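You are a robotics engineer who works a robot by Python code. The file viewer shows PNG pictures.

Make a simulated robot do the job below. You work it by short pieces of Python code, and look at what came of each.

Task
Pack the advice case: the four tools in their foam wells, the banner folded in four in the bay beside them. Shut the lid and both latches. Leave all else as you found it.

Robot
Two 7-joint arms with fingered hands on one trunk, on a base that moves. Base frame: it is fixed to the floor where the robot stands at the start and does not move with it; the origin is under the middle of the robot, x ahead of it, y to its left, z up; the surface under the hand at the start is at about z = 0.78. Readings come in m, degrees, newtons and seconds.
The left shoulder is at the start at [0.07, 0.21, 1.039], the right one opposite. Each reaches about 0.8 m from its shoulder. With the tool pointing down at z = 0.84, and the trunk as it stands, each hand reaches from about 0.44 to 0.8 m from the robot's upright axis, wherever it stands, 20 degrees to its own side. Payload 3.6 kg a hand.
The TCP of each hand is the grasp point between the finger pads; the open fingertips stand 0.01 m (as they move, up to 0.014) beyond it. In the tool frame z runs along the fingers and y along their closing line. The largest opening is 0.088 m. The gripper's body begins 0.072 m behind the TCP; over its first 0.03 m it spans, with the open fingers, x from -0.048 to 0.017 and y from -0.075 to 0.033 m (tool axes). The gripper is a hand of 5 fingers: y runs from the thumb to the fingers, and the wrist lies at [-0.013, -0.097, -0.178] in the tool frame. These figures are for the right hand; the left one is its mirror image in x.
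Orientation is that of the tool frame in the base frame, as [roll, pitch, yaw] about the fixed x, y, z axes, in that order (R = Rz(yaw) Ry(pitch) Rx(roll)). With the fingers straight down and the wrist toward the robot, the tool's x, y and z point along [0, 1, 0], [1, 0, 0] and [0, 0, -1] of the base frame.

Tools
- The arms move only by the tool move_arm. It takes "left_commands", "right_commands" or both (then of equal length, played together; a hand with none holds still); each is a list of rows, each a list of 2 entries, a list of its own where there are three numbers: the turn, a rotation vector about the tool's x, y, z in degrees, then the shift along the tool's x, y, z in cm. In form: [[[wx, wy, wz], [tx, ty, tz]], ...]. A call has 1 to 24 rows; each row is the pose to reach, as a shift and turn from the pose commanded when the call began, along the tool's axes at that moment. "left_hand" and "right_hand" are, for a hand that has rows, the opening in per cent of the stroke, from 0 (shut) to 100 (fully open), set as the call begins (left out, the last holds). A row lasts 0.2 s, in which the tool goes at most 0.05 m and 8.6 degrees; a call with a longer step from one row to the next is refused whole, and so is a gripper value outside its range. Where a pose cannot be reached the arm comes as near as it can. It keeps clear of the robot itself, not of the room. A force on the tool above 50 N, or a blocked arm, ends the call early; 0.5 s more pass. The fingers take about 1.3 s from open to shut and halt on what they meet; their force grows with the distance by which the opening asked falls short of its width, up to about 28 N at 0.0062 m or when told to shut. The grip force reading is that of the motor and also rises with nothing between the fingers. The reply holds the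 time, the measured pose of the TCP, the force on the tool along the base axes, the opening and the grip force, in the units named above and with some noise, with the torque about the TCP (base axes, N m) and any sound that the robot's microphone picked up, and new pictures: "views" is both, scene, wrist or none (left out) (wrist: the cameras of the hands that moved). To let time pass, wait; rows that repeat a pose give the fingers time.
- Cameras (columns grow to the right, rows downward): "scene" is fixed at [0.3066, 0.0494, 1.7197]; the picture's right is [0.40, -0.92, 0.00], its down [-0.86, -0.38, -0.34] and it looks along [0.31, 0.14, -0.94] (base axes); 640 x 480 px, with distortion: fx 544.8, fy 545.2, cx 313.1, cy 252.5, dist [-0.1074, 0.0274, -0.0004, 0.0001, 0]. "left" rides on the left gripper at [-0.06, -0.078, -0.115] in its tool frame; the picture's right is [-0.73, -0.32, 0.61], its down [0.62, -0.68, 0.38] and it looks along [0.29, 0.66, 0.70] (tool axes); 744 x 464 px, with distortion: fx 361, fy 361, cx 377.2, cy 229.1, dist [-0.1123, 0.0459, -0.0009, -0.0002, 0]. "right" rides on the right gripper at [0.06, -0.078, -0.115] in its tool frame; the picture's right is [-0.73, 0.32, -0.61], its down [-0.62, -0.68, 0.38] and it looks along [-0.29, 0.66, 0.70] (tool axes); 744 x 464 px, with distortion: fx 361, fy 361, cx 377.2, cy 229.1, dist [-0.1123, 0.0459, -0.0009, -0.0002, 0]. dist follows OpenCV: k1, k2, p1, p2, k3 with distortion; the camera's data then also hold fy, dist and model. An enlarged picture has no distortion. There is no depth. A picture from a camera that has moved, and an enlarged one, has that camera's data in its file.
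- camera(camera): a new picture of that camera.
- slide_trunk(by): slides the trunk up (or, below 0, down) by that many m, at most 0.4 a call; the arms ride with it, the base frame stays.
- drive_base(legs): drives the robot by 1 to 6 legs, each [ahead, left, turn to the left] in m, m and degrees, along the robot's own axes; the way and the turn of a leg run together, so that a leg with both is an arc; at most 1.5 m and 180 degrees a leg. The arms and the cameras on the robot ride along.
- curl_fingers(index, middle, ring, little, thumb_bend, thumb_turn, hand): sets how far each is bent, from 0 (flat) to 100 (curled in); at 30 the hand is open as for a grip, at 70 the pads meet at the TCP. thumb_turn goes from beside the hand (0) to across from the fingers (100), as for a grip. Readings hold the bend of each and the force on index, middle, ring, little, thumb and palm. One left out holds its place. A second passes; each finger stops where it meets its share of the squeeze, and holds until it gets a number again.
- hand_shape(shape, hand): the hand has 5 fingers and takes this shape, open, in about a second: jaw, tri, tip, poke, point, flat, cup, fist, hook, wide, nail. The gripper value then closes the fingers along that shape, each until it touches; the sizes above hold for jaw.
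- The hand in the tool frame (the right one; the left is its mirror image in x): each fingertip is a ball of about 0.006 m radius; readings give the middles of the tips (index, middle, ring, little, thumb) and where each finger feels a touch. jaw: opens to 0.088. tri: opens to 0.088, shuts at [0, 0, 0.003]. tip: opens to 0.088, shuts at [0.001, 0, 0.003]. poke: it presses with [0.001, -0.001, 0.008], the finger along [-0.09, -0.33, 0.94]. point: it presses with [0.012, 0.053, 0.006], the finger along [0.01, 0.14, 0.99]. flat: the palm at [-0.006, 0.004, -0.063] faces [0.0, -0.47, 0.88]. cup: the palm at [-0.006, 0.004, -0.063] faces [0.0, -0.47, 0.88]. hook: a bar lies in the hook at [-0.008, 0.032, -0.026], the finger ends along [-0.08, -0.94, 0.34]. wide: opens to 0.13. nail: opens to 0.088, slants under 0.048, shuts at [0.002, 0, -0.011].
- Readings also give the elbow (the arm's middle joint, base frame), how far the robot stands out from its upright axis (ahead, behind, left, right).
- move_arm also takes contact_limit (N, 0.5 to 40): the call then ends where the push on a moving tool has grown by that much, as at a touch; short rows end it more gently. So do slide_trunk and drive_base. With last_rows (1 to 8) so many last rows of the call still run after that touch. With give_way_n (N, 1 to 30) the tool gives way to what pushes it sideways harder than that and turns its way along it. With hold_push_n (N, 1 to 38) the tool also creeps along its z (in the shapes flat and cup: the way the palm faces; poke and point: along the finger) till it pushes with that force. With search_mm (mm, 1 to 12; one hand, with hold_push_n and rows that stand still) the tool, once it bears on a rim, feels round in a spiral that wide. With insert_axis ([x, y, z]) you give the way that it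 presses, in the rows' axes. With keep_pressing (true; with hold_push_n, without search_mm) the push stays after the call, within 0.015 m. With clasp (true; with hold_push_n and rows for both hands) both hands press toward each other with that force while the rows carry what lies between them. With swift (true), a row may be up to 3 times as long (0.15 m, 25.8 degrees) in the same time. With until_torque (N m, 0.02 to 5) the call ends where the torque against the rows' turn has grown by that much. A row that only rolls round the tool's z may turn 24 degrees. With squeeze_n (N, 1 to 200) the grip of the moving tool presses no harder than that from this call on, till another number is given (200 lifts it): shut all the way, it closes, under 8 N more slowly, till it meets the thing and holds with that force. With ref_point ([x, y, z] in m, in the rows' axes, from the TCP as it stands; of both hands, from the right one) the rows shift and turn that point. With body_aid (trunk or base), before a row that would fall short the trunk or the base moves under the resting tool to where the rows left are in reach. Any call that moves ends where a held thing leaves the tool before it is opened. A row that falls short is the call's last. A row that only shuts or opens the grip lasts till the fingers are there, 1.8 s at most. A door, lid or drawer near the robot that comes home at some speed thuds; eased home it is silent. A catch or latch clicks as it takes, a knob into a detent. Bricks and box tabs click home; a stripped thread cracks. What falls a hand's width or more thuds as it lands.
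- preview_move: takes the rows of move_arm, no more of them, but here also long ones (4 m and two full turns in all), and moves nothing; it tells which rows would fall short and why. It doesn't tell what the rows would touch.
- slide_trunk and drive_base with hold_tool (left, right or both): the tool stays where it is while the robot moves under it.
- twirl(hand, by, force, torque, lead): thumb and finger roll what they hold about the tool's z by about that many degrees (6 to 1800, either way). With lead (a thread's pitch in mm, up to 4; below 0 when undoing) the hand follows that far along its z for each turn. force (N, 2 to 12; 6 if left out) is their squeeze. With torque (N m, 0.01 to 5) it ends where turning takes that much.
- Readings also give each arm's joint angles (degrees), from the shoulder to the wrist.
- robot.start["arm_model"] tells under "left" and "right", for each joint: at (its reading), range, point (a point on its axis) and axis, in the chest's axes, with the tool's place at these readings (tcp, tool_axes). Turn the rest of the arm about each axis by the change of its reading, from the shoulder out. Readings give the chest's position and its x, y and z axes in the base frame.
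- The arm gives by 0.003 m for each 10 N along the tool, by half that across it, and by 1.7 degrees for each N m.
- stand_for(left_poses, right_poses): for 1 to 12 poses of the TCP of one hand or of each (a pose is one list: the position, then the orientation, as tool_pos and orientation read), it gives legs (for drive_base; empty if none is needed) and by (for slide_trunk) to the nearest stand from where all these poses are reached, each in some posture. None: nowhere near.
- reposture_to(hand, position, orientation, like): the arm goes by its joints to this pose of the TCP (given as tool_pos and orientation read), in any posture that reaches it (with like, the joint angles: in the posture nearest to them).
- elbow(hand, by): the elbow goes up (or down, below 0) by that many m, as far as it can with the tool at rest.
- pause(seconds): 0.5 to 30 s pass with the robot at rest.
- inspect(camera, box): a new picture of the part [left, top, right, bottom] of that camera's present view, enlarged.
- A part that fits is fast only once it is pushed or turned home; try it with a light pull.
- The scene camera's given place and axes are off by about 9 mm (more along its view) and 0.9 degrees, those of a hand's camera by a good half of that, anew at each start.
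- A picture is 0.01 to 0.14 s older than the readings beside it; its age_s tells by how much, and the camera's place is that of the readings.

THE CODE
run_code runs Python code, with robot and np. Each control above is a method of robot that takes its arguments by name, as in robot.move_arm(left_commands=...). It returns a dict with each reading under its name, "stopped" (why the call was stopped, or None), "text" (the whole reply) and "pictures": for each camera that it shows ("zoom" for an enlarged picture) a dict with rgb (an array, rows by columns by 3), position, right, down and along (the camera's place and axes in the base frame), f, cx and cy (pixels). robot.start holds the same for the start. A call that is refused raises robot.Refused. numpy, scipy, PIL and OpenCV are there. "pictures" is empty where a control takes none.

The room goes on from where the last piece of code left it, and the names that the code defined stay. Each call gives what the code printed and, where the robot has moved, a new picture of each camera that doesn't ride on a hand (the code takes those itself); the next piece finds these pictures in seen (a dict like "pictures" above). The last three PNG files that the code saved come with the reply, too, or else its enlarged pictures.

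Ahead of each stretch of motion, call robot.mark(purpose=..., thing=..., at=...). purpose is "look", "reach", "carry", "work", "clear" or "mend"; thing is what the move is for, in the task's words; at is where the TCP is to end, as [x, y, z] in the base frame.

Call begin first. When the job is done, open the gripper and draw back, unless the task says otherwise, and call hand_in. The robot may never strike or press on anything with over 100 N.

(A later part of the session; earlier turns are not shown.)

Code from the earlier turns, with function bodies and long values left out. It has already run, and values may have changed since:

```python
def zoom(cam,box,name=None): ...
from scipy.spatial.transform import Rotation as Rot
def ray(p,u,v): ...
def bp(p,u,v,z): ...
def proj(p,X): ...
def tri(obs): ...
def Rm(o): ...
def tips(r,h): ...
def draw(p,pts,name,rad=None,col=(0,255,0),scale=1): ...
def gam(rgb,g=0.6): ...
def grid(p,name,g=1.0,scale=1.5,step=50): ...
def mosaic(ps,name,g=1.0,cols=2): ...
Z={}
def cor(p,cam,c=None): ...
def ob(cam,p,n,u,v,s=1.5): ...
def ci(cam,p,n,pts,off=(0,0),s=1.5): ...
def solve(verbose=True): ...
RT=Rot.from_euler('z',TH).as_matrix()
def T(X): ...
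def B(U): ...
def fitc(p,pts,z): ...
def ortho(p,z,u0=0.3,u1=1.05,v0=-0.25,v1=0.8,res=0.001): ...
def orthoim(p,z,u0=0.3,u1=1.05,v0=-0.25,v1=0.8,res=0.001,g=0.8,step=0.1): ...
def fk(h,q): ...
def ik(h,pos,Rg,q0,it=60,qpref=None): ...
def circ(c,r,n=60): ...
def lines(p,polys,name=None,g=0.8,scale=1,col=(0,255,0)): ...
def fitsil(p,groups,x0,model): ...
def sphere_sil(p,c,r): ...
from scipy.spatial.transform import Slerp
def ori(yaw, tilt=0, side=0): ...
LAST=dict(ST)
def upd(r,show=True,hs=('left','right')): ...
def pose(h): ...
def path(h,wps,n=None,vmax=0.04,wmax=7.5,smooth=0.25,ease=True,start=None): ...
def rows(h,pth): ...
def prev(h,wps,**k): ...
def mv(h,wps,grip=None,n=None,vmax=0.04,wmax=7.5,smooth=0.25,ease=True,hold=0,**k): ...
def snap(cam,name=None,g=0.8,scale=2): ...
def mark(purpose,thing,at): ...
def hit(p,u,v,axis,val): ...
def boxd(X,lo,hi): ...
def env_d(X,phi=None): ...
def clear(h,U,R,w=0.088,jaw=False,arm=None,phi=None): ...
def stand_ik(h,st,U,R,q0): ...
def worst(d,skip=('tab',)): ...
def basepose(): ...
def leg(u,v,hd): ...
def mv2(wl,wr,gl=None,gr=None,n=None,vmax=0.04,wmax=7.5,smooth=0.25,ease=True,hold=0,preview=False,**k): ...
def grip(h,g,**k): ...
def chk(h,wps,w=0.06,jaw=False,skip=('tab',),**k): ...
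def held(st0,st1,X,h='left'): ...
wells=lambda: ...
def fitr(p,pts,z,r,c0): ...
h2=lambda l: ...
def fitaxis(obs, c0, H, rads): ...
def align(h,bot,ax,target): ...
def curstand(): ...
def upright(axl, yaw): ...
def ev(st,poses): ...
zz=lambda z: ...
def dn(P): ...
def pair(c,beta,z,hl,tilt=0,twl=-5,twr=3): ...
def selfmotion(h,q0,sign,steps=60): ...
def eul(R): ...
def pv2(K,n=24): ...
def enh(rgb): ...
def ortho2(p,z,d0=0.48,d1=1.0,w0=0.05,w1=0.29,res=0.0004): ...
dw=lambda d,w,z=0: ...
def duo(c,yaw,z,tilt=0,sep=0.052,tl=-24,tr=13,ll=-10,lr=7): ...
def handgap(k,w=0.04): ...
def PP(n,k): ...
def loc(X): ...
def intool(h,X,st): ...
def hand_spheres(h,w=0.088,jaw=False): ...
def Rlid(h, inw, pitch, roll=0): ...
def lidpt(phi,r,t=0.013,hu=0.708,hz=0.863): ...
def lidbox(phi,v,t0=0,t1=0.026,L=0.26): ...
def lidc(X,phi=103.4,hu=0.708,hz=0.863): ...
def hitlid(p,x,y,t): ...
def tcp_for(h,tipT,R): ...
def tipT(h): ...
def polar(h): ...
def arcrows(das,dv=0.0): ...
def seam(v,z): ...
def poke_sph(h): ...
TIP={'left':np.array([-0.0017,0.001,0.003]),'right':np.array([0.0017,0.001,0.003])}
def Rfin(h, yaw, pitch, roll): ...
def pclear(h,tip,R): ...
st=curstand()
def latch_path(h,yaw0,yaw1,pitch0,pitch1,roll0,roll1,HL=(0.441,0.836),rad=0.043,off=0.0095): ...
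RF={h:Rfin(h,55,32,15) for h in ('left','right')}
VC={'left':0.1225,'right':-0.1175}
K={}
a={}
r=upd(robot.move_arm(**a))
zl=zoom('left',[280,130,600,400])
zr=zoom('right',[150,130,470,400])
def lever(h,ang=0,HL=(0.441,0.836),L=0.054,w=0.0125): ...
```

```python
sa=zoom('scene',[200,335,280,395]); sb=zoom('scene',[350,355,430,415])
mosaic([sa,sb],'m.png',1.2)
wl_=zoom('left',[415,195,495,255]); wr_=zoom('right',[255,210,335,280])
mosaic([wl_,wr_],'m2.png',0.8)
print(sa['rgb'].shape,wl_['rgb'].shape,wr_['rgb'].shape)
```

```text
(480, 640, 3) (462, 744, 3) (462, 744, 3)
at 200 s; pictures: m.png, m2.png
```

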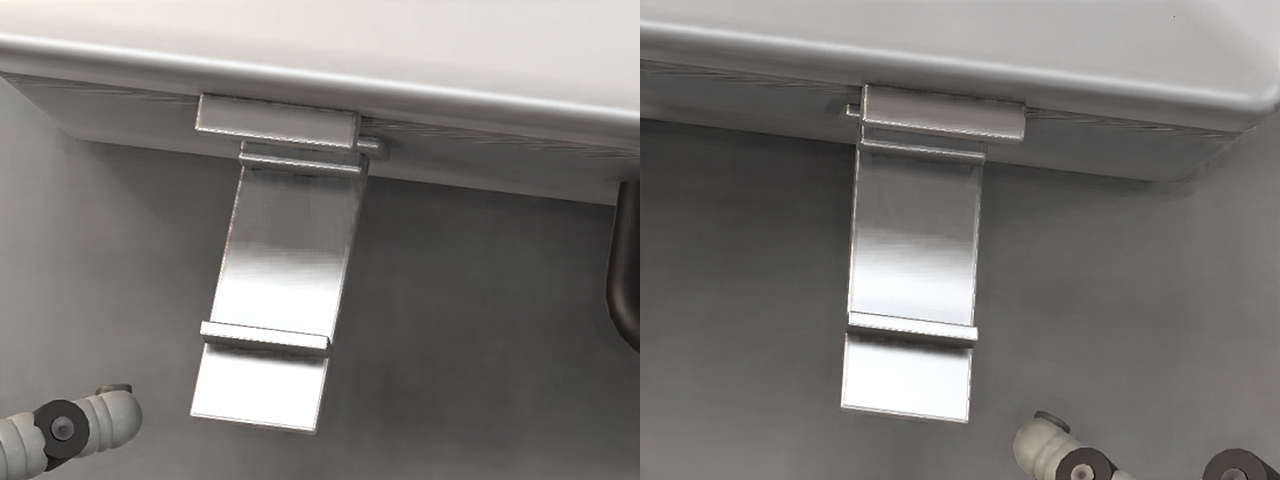

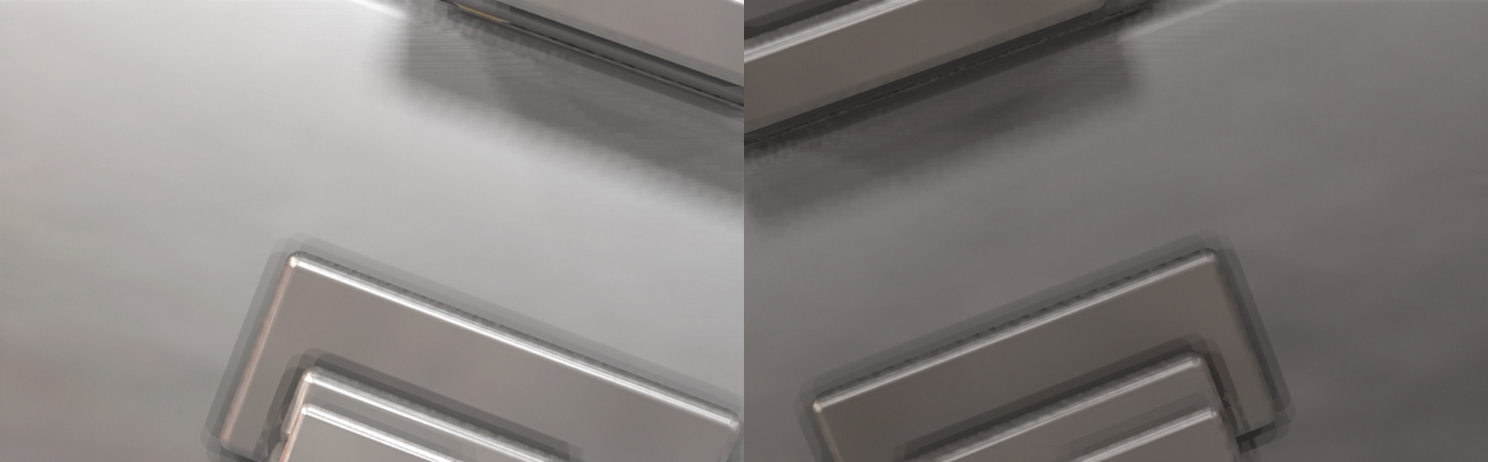

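```python
cl=cor(zl,'left'); cr=cor(zr,'right'); ca=cor(sa,'scene'); cb=cor(sb,'scene')
def t2(c1,p1,c2,p2):
    X,e=tri([(c1,p1[0]/2,p1[1]/2),(c2,*p2)]); return T(X),e[0]
print('L tip',t2(cl,(729,458),ca,(192,414)),t2(cl,(927,535),ca,(316,430)))
print('L hook',t2(cl,(753,400),ca,(202,334)),t2(cl,(932,466),ca,(326,348)))
print('L block',t2(cl,(750,384),ca,(241,155)),t2(cl,(897,437),ca,(361,169)))
print('L keeper',t2(cl,(812,180),ca,(196,125)),t2(cl,(1003,245),ca,(353,144)))
print('L plate',t2(cl,(933,403),ca,(378,144)),hit(cl,715/2,410/2,0,0.444))
print('R tip',t2(cr,(574,634),cb,(202,406)),t2(cr,(781,549),cb,(328,420)))
print('R hook',t2(cr,(567,553),cb,(209,322)),t2(cr,(757,480),cb,(336,337)))
print('R block',t2(cr,(599,513),cb,(222,143)),t2(cr,(750,454),cb,(344,157)))
print('R keeper',t2(cr,(491,316),cb,(225,117)),t2(cr,(690,242),cb,(383,136)))
print('R plate',t2(cr,(559,476),cb,(208,111)),hit(cr,790/2,480/2,0,0.444))
print(proj(ca,B(tipT('left'))),proj(cb,B(tipT('right')))+[640,0],proj(cl,B(tipT('left')))*2,proj(cr,B(tipT('right')))*2)
print('lid top/seam',hit(cl,1000/2,130/2,0,0.449),hit(cl,1100/2,333/2,0,0.447),hit(cr,400/2,200/2,0,0.449),hit(cr,400/2,392/2,0,0.447))
```

```text
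L tip (array([0.3865, 0.1359, 0.8415]), 0.0002) (array([0.3866, 0.1105, 0.8416]), 0.0002)
L hook (array([0.4019, 0.1357, 0.8456]), 0.0001) (array([0.4024, 0.1105, 0.8459]), 0.0002)
L block (array([0.4393, 0.136 , 0.8381]), 0.0002) (array([0.4396, 0.1107, 0.8386]), 0.0001)
L keeper (array([0.4393, 0.139 , 0.8735]), 0.0) (array([0.4395, 0.1076, 0.8736]), 0.0002)
L plate (array([0.4441, 0.107 , 0.8451]), 0.0001) [0.444  0.1401 0.8303]
R tip (array([ 0.3877, -0.1054,  0.8403]), 0.0003) (array([ 0.3881, -0.1307,  0.8403]), 0.0005)
R hook (array([ 0.4037, -0.105 ,  0.8446]), 0.0004) (array([ 0.404 , -0.1305,  0.8444]), 0.0005)
R block (array([ 0.4401, -0.1049,  0.8371]), 0.0002) (array([ 0.4404, -0.13  ,  0.8371]), 0.0003)
R keeper (array([ 0.4404, -0.1019,  0.8722]), 0.0) (array([ 0.4406, -0.1332,  0.8729]), 0.0003)
R plate (array([ 0.4452, -0.1008,  0.8438]), 0.0) [ 0.444  -0.1348  0.8292]
[117.4494 425.8179] [1045.417   448.6222] [560.5963 516.4361] [940.891  591.5456]
lid top/seam [0.449 0.114 0.89 ] [0.447  0.0874 0.865 ] [ 0.449  -0.095   0.8924] [ 0.447  -0.0839  0.8649]
at 200 s; pictures: none, as the robot has not moved
```

```python
HL={'left':(0.4415,0.837),'right':(0.4425,0.836)}; VC={'left':0.1232,'right':-0.1178}
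def ltip(h,a,rad=0.042,off=0.012,dv=0.0):
    s=1 if h=='left' else -1; ar=np.radians(a)
    return np.array([HL[h][0]-rad*np.cos(ar)-off*np.sin(ar),VC[h]+s*dv,HL[h][1]+rad*np.sin(ar)-off*np.cos(ar)])
def W_(h,tipsT,R=None):
    R=RF[h] if R is None else R
    return [(np.array(t)-RT.T@R@np.array(LAST[h+'_fingertips'][0]),R) for t in tipsT]
K={}
for h in ('left','right'):
    s=1 if h=='left' else -1
    tp=[np.array([0.390,VC[h]+s*0.019,0.8225]),np.array([0.398,VC[h]+s*0.005,0.8225])]+[ltip(h,a,dv=dv) for a,dv in ((8,0.004),(20,0.004),(32,0.003),(44,0.002),(56,0.001),(66,0),(74,0))]
    K[h]=W_(h,tp); print(np.array(tp))
mv2(K['left'],K['right'],n=16,smooth=0.03,preview=True)
mark('work','latches',K['right'][-1][0])
r=mv2(K['left'],K['right'],n=16,smooth=0.03,contact_limit=6)
print(tipT('left'),tipT('right'))
zl=zoom('left',[280,130,600,400]); zr=zoom('right',[150,130,470,400])
sa=zoom('scene',[200,330,280,390]); sb=zoom('scene',[350,350,430,410])
mosaic([zl,zr,sa,sb],'m.png',0.9)
```

```text
[[0.39   0.1422 0.8225]
 [0.398  0.1282 0.8225]
 [0.3982 0.1272 0.831 ]
 [0.3979 0.1272 0.8401]
 [0.3995 0.1262 0.8491]
 [0.403  0.1252 0.8575]
 [0.4081 0.1242 0.8651]
 [0.4135 0.1232 0.8705]
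 [0.4184 0.1232 0.8741]]
[[ 0.39   -0.1368  0.8225]
 [ 0.398  -0.1228  0.8225]
 [ 0.3992 -0.1218  0.83  ]
 [ 0.3989 -0.1218  0.8391]
 [ 0.4005 -0.1208  0.8481]
 [ 0.404  -0.1198  0.8565]
 [ 0.4091 -0.1188  0.8641]
 [ 0.4145 -0.1178  0.8695]
 [ 0.4194 -0.1178  0.8731]]
every row is in reach
left fingertips at the last pose, as now bent (base frame): [[0.366, 0.238, 0.875], [0.326, 0.253, 0.88], [0.317, 0.259, 0.87], [0.309, 0.265, 0.863], [0.333, 0.246, 0.89]]
right fingertips at the last pose, as now bent (base frame): [[0.434, 0.007, 0.874], [0.408, -0.028, 0.88], [0.404, -0.038, 0.869], [0.401, -0.047, 0.862], [0.411, -0.019, 0.889]]
t 204.0 stopped None
  left T [0.4158 0.1263 0.8738] y [0.66 0.66 0.36] z [ 0.75 -0.55 -0.35] F [0.3 0.  0.3] w 0.0002 ff [0.1, 0.0, 0.0, 0.0, 0.1, 0.0] q [-0.7, 53.0, -56.4, 135.0, 118.4, 68.6, -28.5]
  right T [ 0.4159 -0.1194  0.8726] y [ 0.65 -0.67  0.35] z [ 0.76  0.55 -0.36] F [-0.6 -0.   0.4] w 0.0 ff [0.0, 0.0, 0.0, 0.0, 0.0, 0.0] q [-19.1, 24.2, -29.6, 131.2, -54.9, -35.8, 122.9]
   ["left joints allow a turn about the tool's z of: [250.0, -40.0]", "right joints allow a turn about the tool's z of: [60.0, -190.0]", 'heard: click, click']
[0.4173 0.1239 0.8752] [ 0.4187 -0.1171  0.8738]
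at 204 s; pictures: scene, m.png
```

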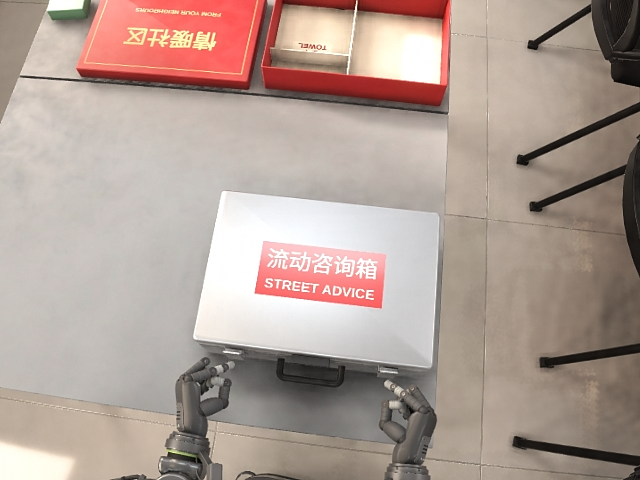

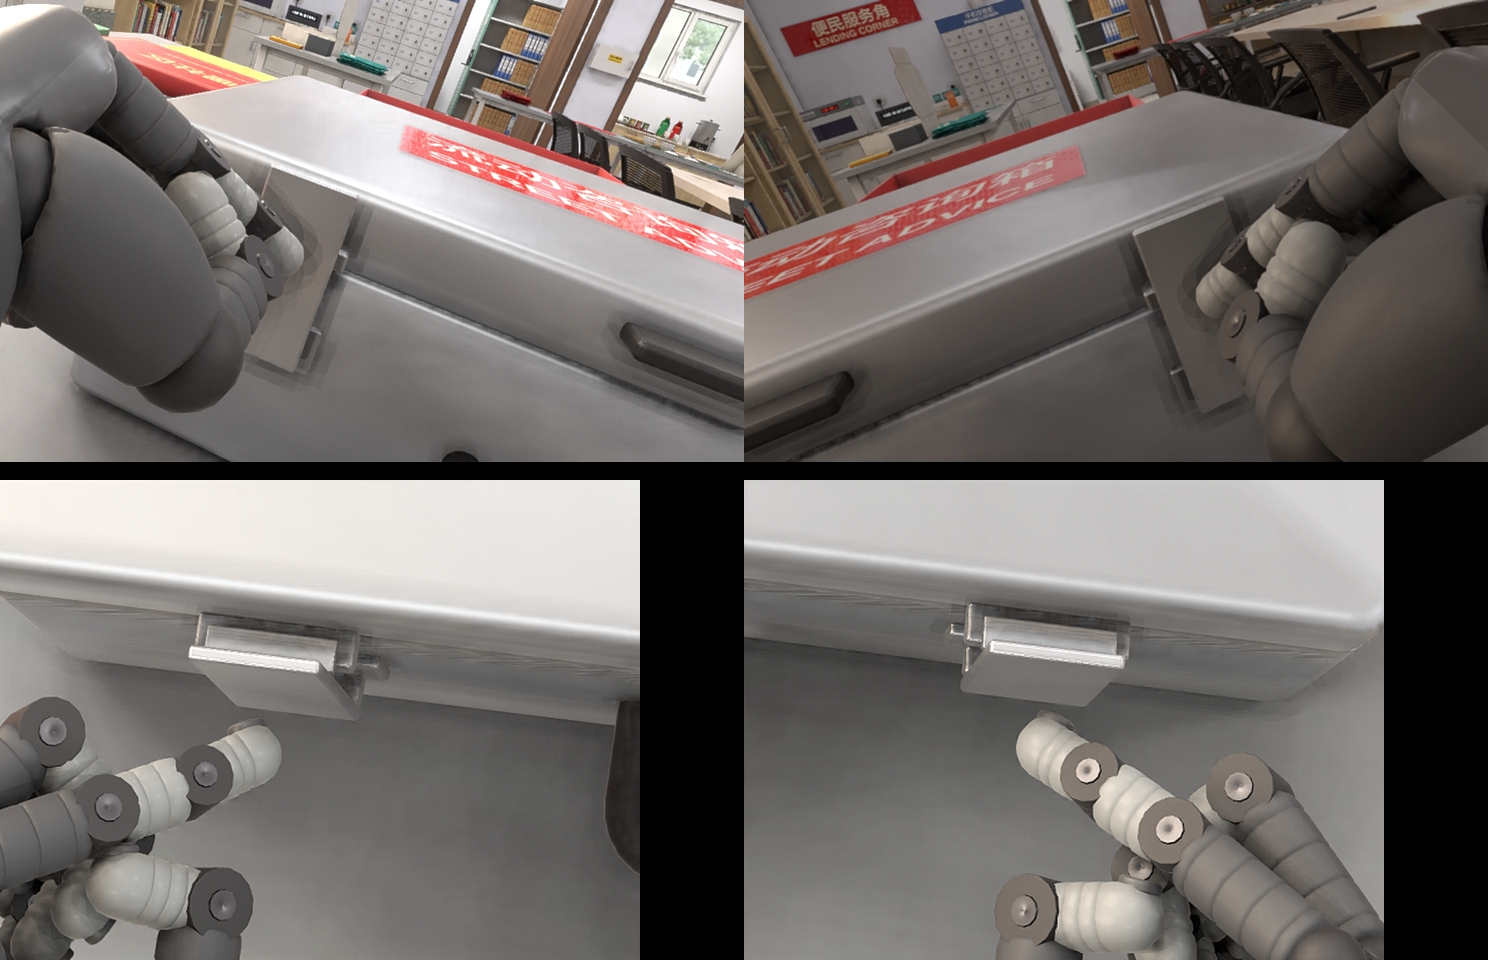

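```python
cl=cor(zl,'left'); cr=cor(zr,'right'); ca=cor(sa,'scene'); cb=cor(sb,'scene')
def t3(c1,p1,c2,p2):
    X,e=tri([(c1,*p1),(c2,*p2)]); return T(X),e[0]
print('L',t3(cl,(271,166),ca,(190,177)),t3(cl,(357,198),ca,(319,192)),'bottom',t3(cl,(293,372),ca,(356,239)))
print('R',t3(cr,(1134-744,237),cb,(990-744,173)),t3(cr,(1224-744,199),cb,(1123-744,187)),'bottom',t3(cr,(1200-744,412),cb,(963-744,211)))
a=zoom('scene',[215,338,255,368]); b=zoom('scene',[368,355,408,385])
mosaic([a,b],'m.png',1.0)
print(np.abs(Z['latL']['rgb'].astype(int)).shape)
```

```text
L (array([0.4343, 0.1364, 0.8911]), 0.0003) (array([0.4346, 0.1112, 0.8911]), 0.0004) bottom (array([0.4337, 0.1112, 0.8348]), 0.0001)
R (array([ 0.435 , -0.1051,  0.892 ]), 0.0007) (array([ 0.4354, -0.1306,  0.8925]), 0.0009) bottom (array([ 0.4344, -0.105 ,  0.8364]), 0.0005)
(480, 640, 3)
at 204 s; pictures: m.png
```

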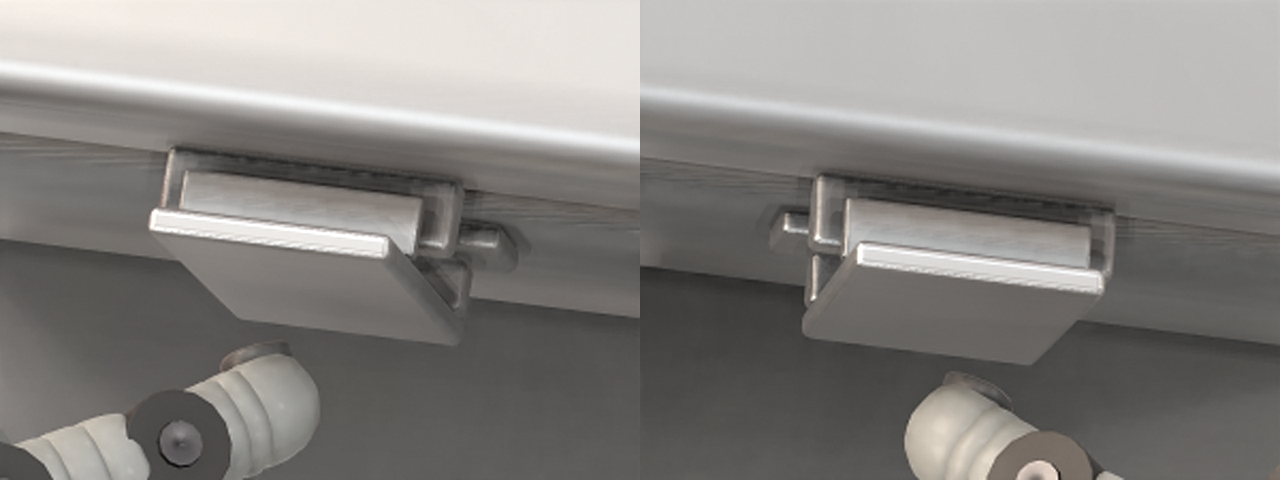

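```python
K={h:W_(h,[ltip(h,82)+[0,0,0.001],np.array([0.4285 if h=='left' else 0.4295,VC[h],0.880])]) for h in ('left','right')}
mark('work','latches',K['right'][-1][0])
r=mv2(K['left'],K['right'],n=4,smooth=0.03,contact_limit=3)
print(tipT('left'),tipT('right'))
a2=zoom('scene',[215,338,255,368]); b2=zoom('scene',[368,355,408,385])
mosaic([a,b,a2,b2],'m.png',1.0)
```

```text
t 205.6 stopped stopped in row 4 (left hand): the force on the tool changed by as much as was asked; the commanded pose now lies on the row's line, as far along as the tool got
  left T [0.4255 0.1246 0.8786] y [0.66 0.66 0.35] z [ 0.75 -0.56 -0.36] F [-3.5 -0.9  0. ] w 0.0002 ff [2.4, 0.1, 0.0, 0.1, 0.0, 0.1] q [0.6, 52.8, -55.6, 135.1, 121.1, 68.1, -29.8]
  right T [ 0.4241 -0.1196  0.8781] y [ 0.66 -0.66  0.36] z [ 0.75  0.56 -0.35] F [-0.8  1.   1.1] w 0.0 ff [1.5, 0.0, 0.0, 0.1, 0.0, 0.1] q [-16.9, 24.5, -29.5, 130.7, -52.4, -35.9, 121.7]
   ['left_touch: [[-0.0036, 0.0006, 0.0089], -, -, -, -]', 'right_touch: [[0.0049, 0.0015, 0.0092], -, -, -, -]', "left joints allow a turn about the tool's z of: [260.0, -50.0]", "right joints allow a turn about the tool's z of: [60.0, -190.0]", "stopped in row 4 (left hand): the force on the tool changed by as much as was asked; the commanded pose now lies on the row's line, as far along as the tool got"]
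[0.427  0.1221 0.88  ] [ 0.4258 -0.1176  0.8785]
at 206 s; pictures: scene, m.png
```

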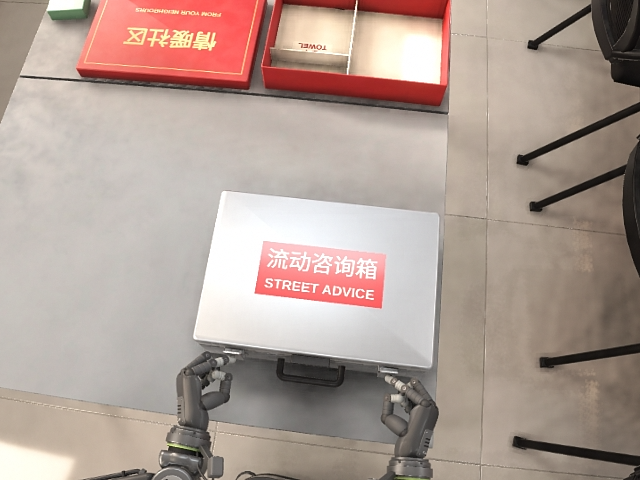

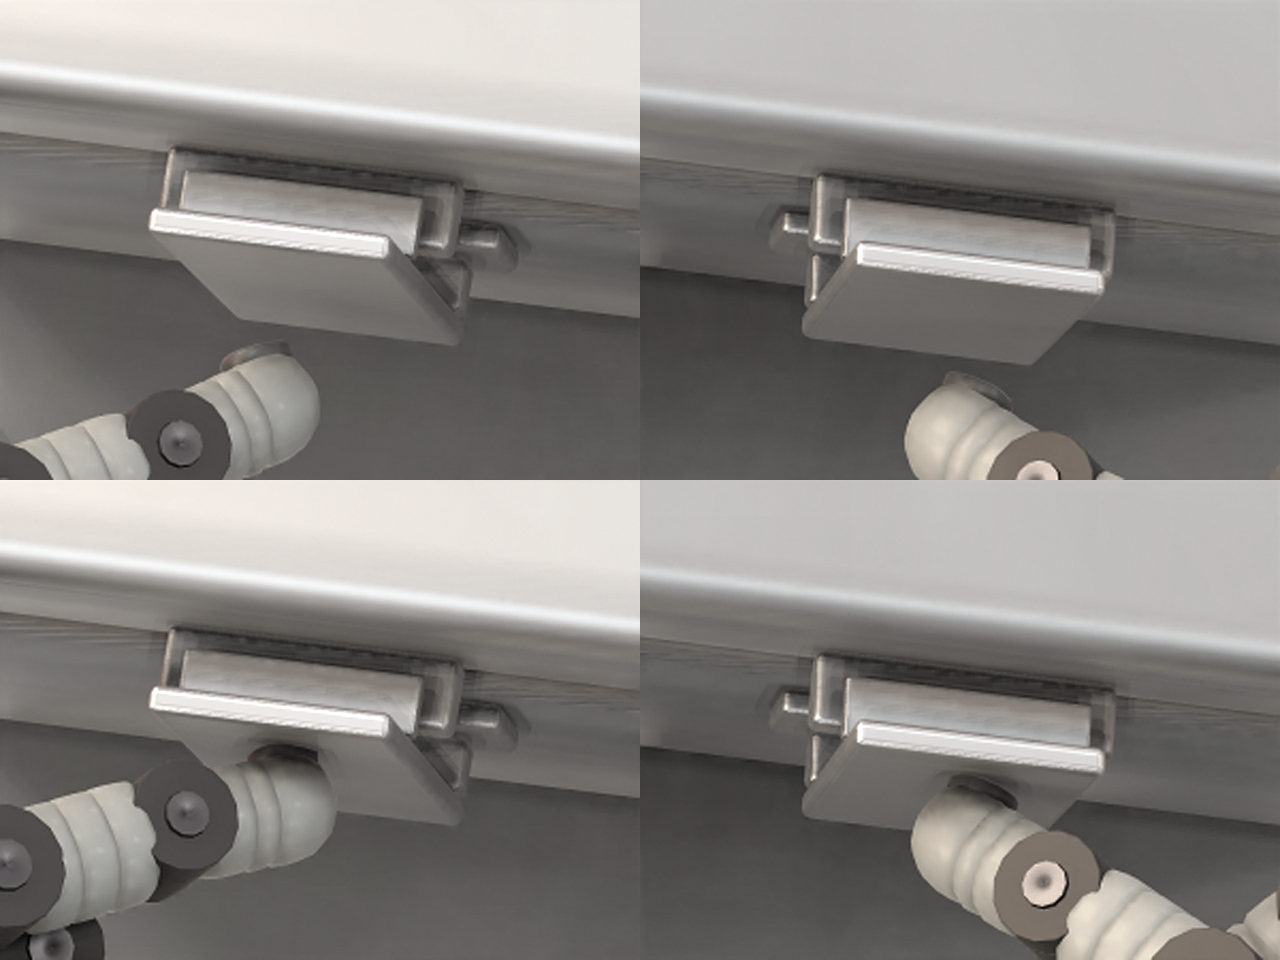

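```python
K={}
for h in ('left','right'):
    s=1 if h=='left' else -1
    U0=T(pose(h)[0]); R1=Rfin(h,62,38,10); Ra=pose(h)[1]; sl=Slerp([0,1],Rot.from_matrix([Ra,R1]))
    K[h]=[(U0+[-0.02,s*0.012,0.004],None),(np.array([0.385,s*0.19,0.915]),sl(0.5).as_matrix()),(np.array([0.385,s*0.235,0.965]),R1)]
a={h+'_commands':rows(h,path(h,K[h],8,smooth=0.1)) for h in K}
t=robot.preview_move(**a)['text']; print(t.split('\n')[0])
if t.startswith('every'):
    mark('clear','advice case',K['right'][-1][0])
    r=upd(robot.move_arm(**a))
    r=upd(robot.hand_shape(shape='jaw',hand='left'),show=False)
    r=upd(robot.hand_shape(shape='jaw',hand='right'))
    print(r['stands out'])
    s=zoom('scene',[170,170,470,400],'s.png')
    print(robot.start['pictures'].keys())
    mosaic([robot.start['pictures']['scene'],snap('scene')],'m.png')
```

```text
left hand would fall short: row 4, 5, 6, 7, 8 (row 4: joint 4 at its end (1 is at the shoulder); short by 0.02 m and 1.0 degrees; the last pose is in reach with the trunk moved by 0.1 m; with body_aid the robot looks for a place from which the rows are in reach)
at 206 s; pictures: scene
```

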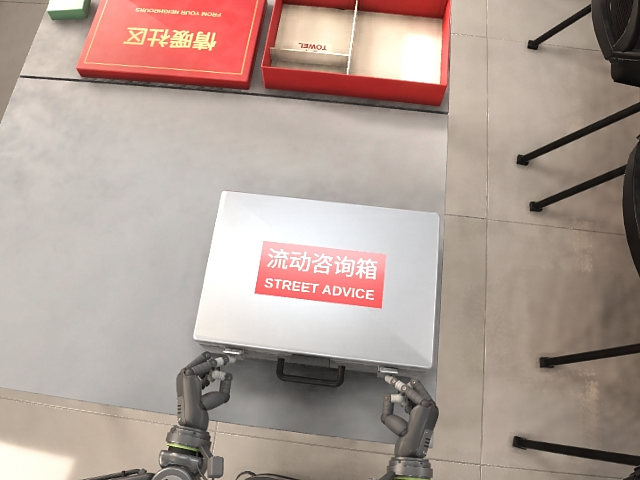

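```python
for ue,ve,ze,Rr in [(0.39,0.27,0.91,(65,28,15)),(0.40,0.28,0.90,(70,25,15)),(0.40,0.29,0.89,(70,25,20))]:
    K={}
    for h in ('left','right'):
        s=1 if h=='left' else -1
        U0=T(pose(h)[0]); R1=Rfin(h,*Rr); Ra=pose(h)[1]; sl=Slerp([0,1],Rot.from_matrix([Ra,R1]))
        K[h]=[(U0+[-0.018,s*0.014,0.0],None),(np.array([0.395,s*0.2,0.888]),sl(0.5).as_matrix()),(np.array([ue,s*ve,ze]),R1)]
    a={h+'_commands':rows(h,path(h,K[h],8,smooth=0.1)) for h in K}
    t=robot.preview_move(**a)['text']; print(t.split('\n')[0])
    if t.startswith('every'): break
if t.startswith('every'):
    mark('clear','advice case',K['right'][-1][0])
    r=upd(robot.move_arm(**a))
    r=upd(robot.hand_shape(shape='jaw',hand='left'),show=False)
    r=upd(robot.hand_shape(shape='jaw',hand='right'))
    print(r['stands out'],r['right_elbow'])
    s=zoom('scene',[170,170,470,400],'s.png')
    mosaic([robot.start['pictures']['scene'],snap('scene')],'m.png')
```

```text
every row is in reach
t 208.6 stopped None
  left T [0.3891 0.2678 0.9102] y [0.75 0.57 0.35] z [ 0.66 -0.69 -0.29] F [ 0.6 -0.4  0.3] w 0.0002 ff [0.0, 0.1, 0.0, 0.1, 0.0, 0.0] q [-12.8, 96.7, -53.3, 135.0, 103.0, 68.1, 23.4]
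  right T [ 0.3918 -0.269   0.9106] y [ 0.75 -0.56  0.34] z [ 0.65  0.7  -0.3 ] F [ 0.6  0.1 -0.3] w 0.0 ff [0.1, 0.1, 0.0, 0.1, 0.1, 0.0] q [-38.8, 43.5, 8.9, 132.1, -42.8, -5.3, 144.5]
   ["left joints allow a turn about the tool's z of: [260.0, -30.0]", "right joints allow a turn about the tool's z of: [180.0, -360.0]"]
t 210.4 stopped None
  left T [0.3892 0.2678 0.9102] y [0.75 0.57 0.35] z [ 0.66 -0.69 -0.29] F [ 0.1 -0.4  0.2] w 0.0881 ff [0.0, 0.2, 0.1, 0.0, 0.0, 0.1] q [-12.8, 96.7, -53.3, 135.0, 103.0, 68.1, 23.4]
  right T [ 0.3919 -0.2687  0.9107] y [ 0.76 -0.56  0.34] z [ 0.65  0.7  -0.3 ] F [-0.7  0.  -0.9] w 0.0799 ff [0.0, 0.1, 0.1, 0.0, 0.0, 0.0] q [-38.7, 43.5, 8.9, 132.1, -42.8, -5.3, 144.5]
[0.461, 0.267, 0.587, 0.501] [0.0431, -0.4221, 0.9491]
at 211 s; pictures: scene, s.png, m.png
```

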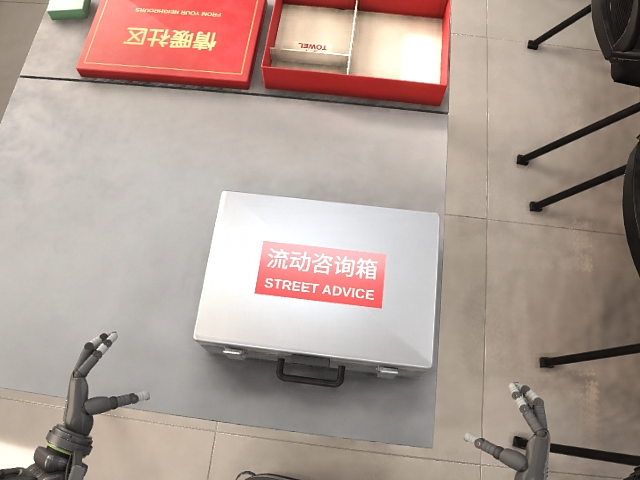

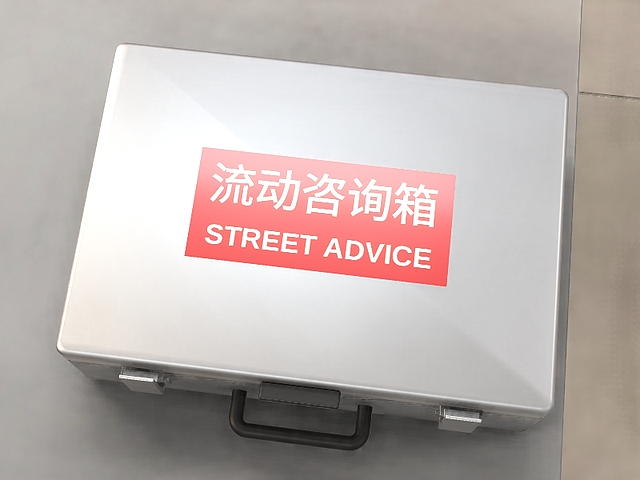

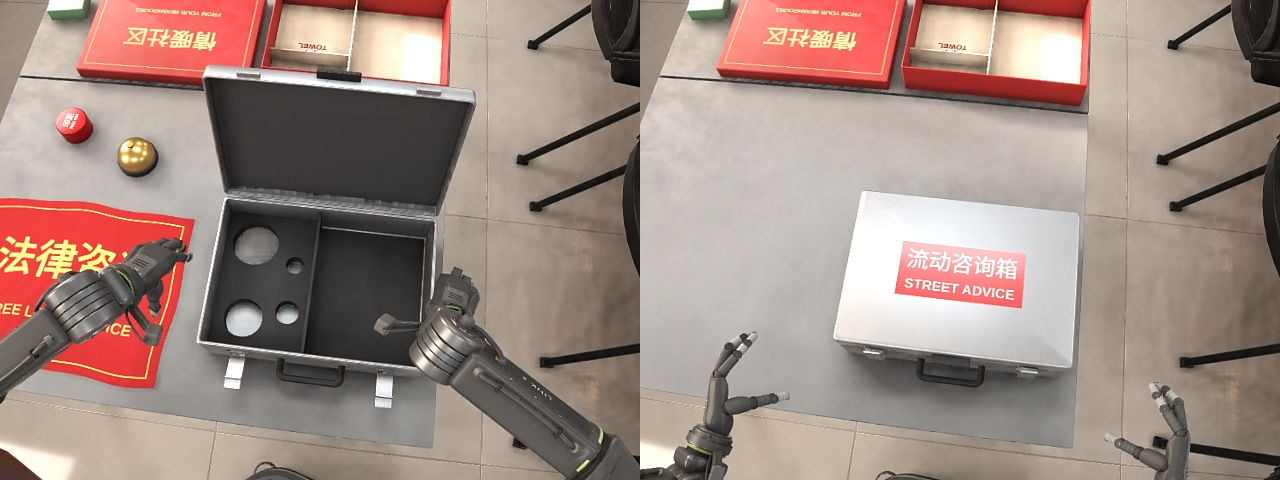

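Request:
hand_in()

```text
Handed in.
```

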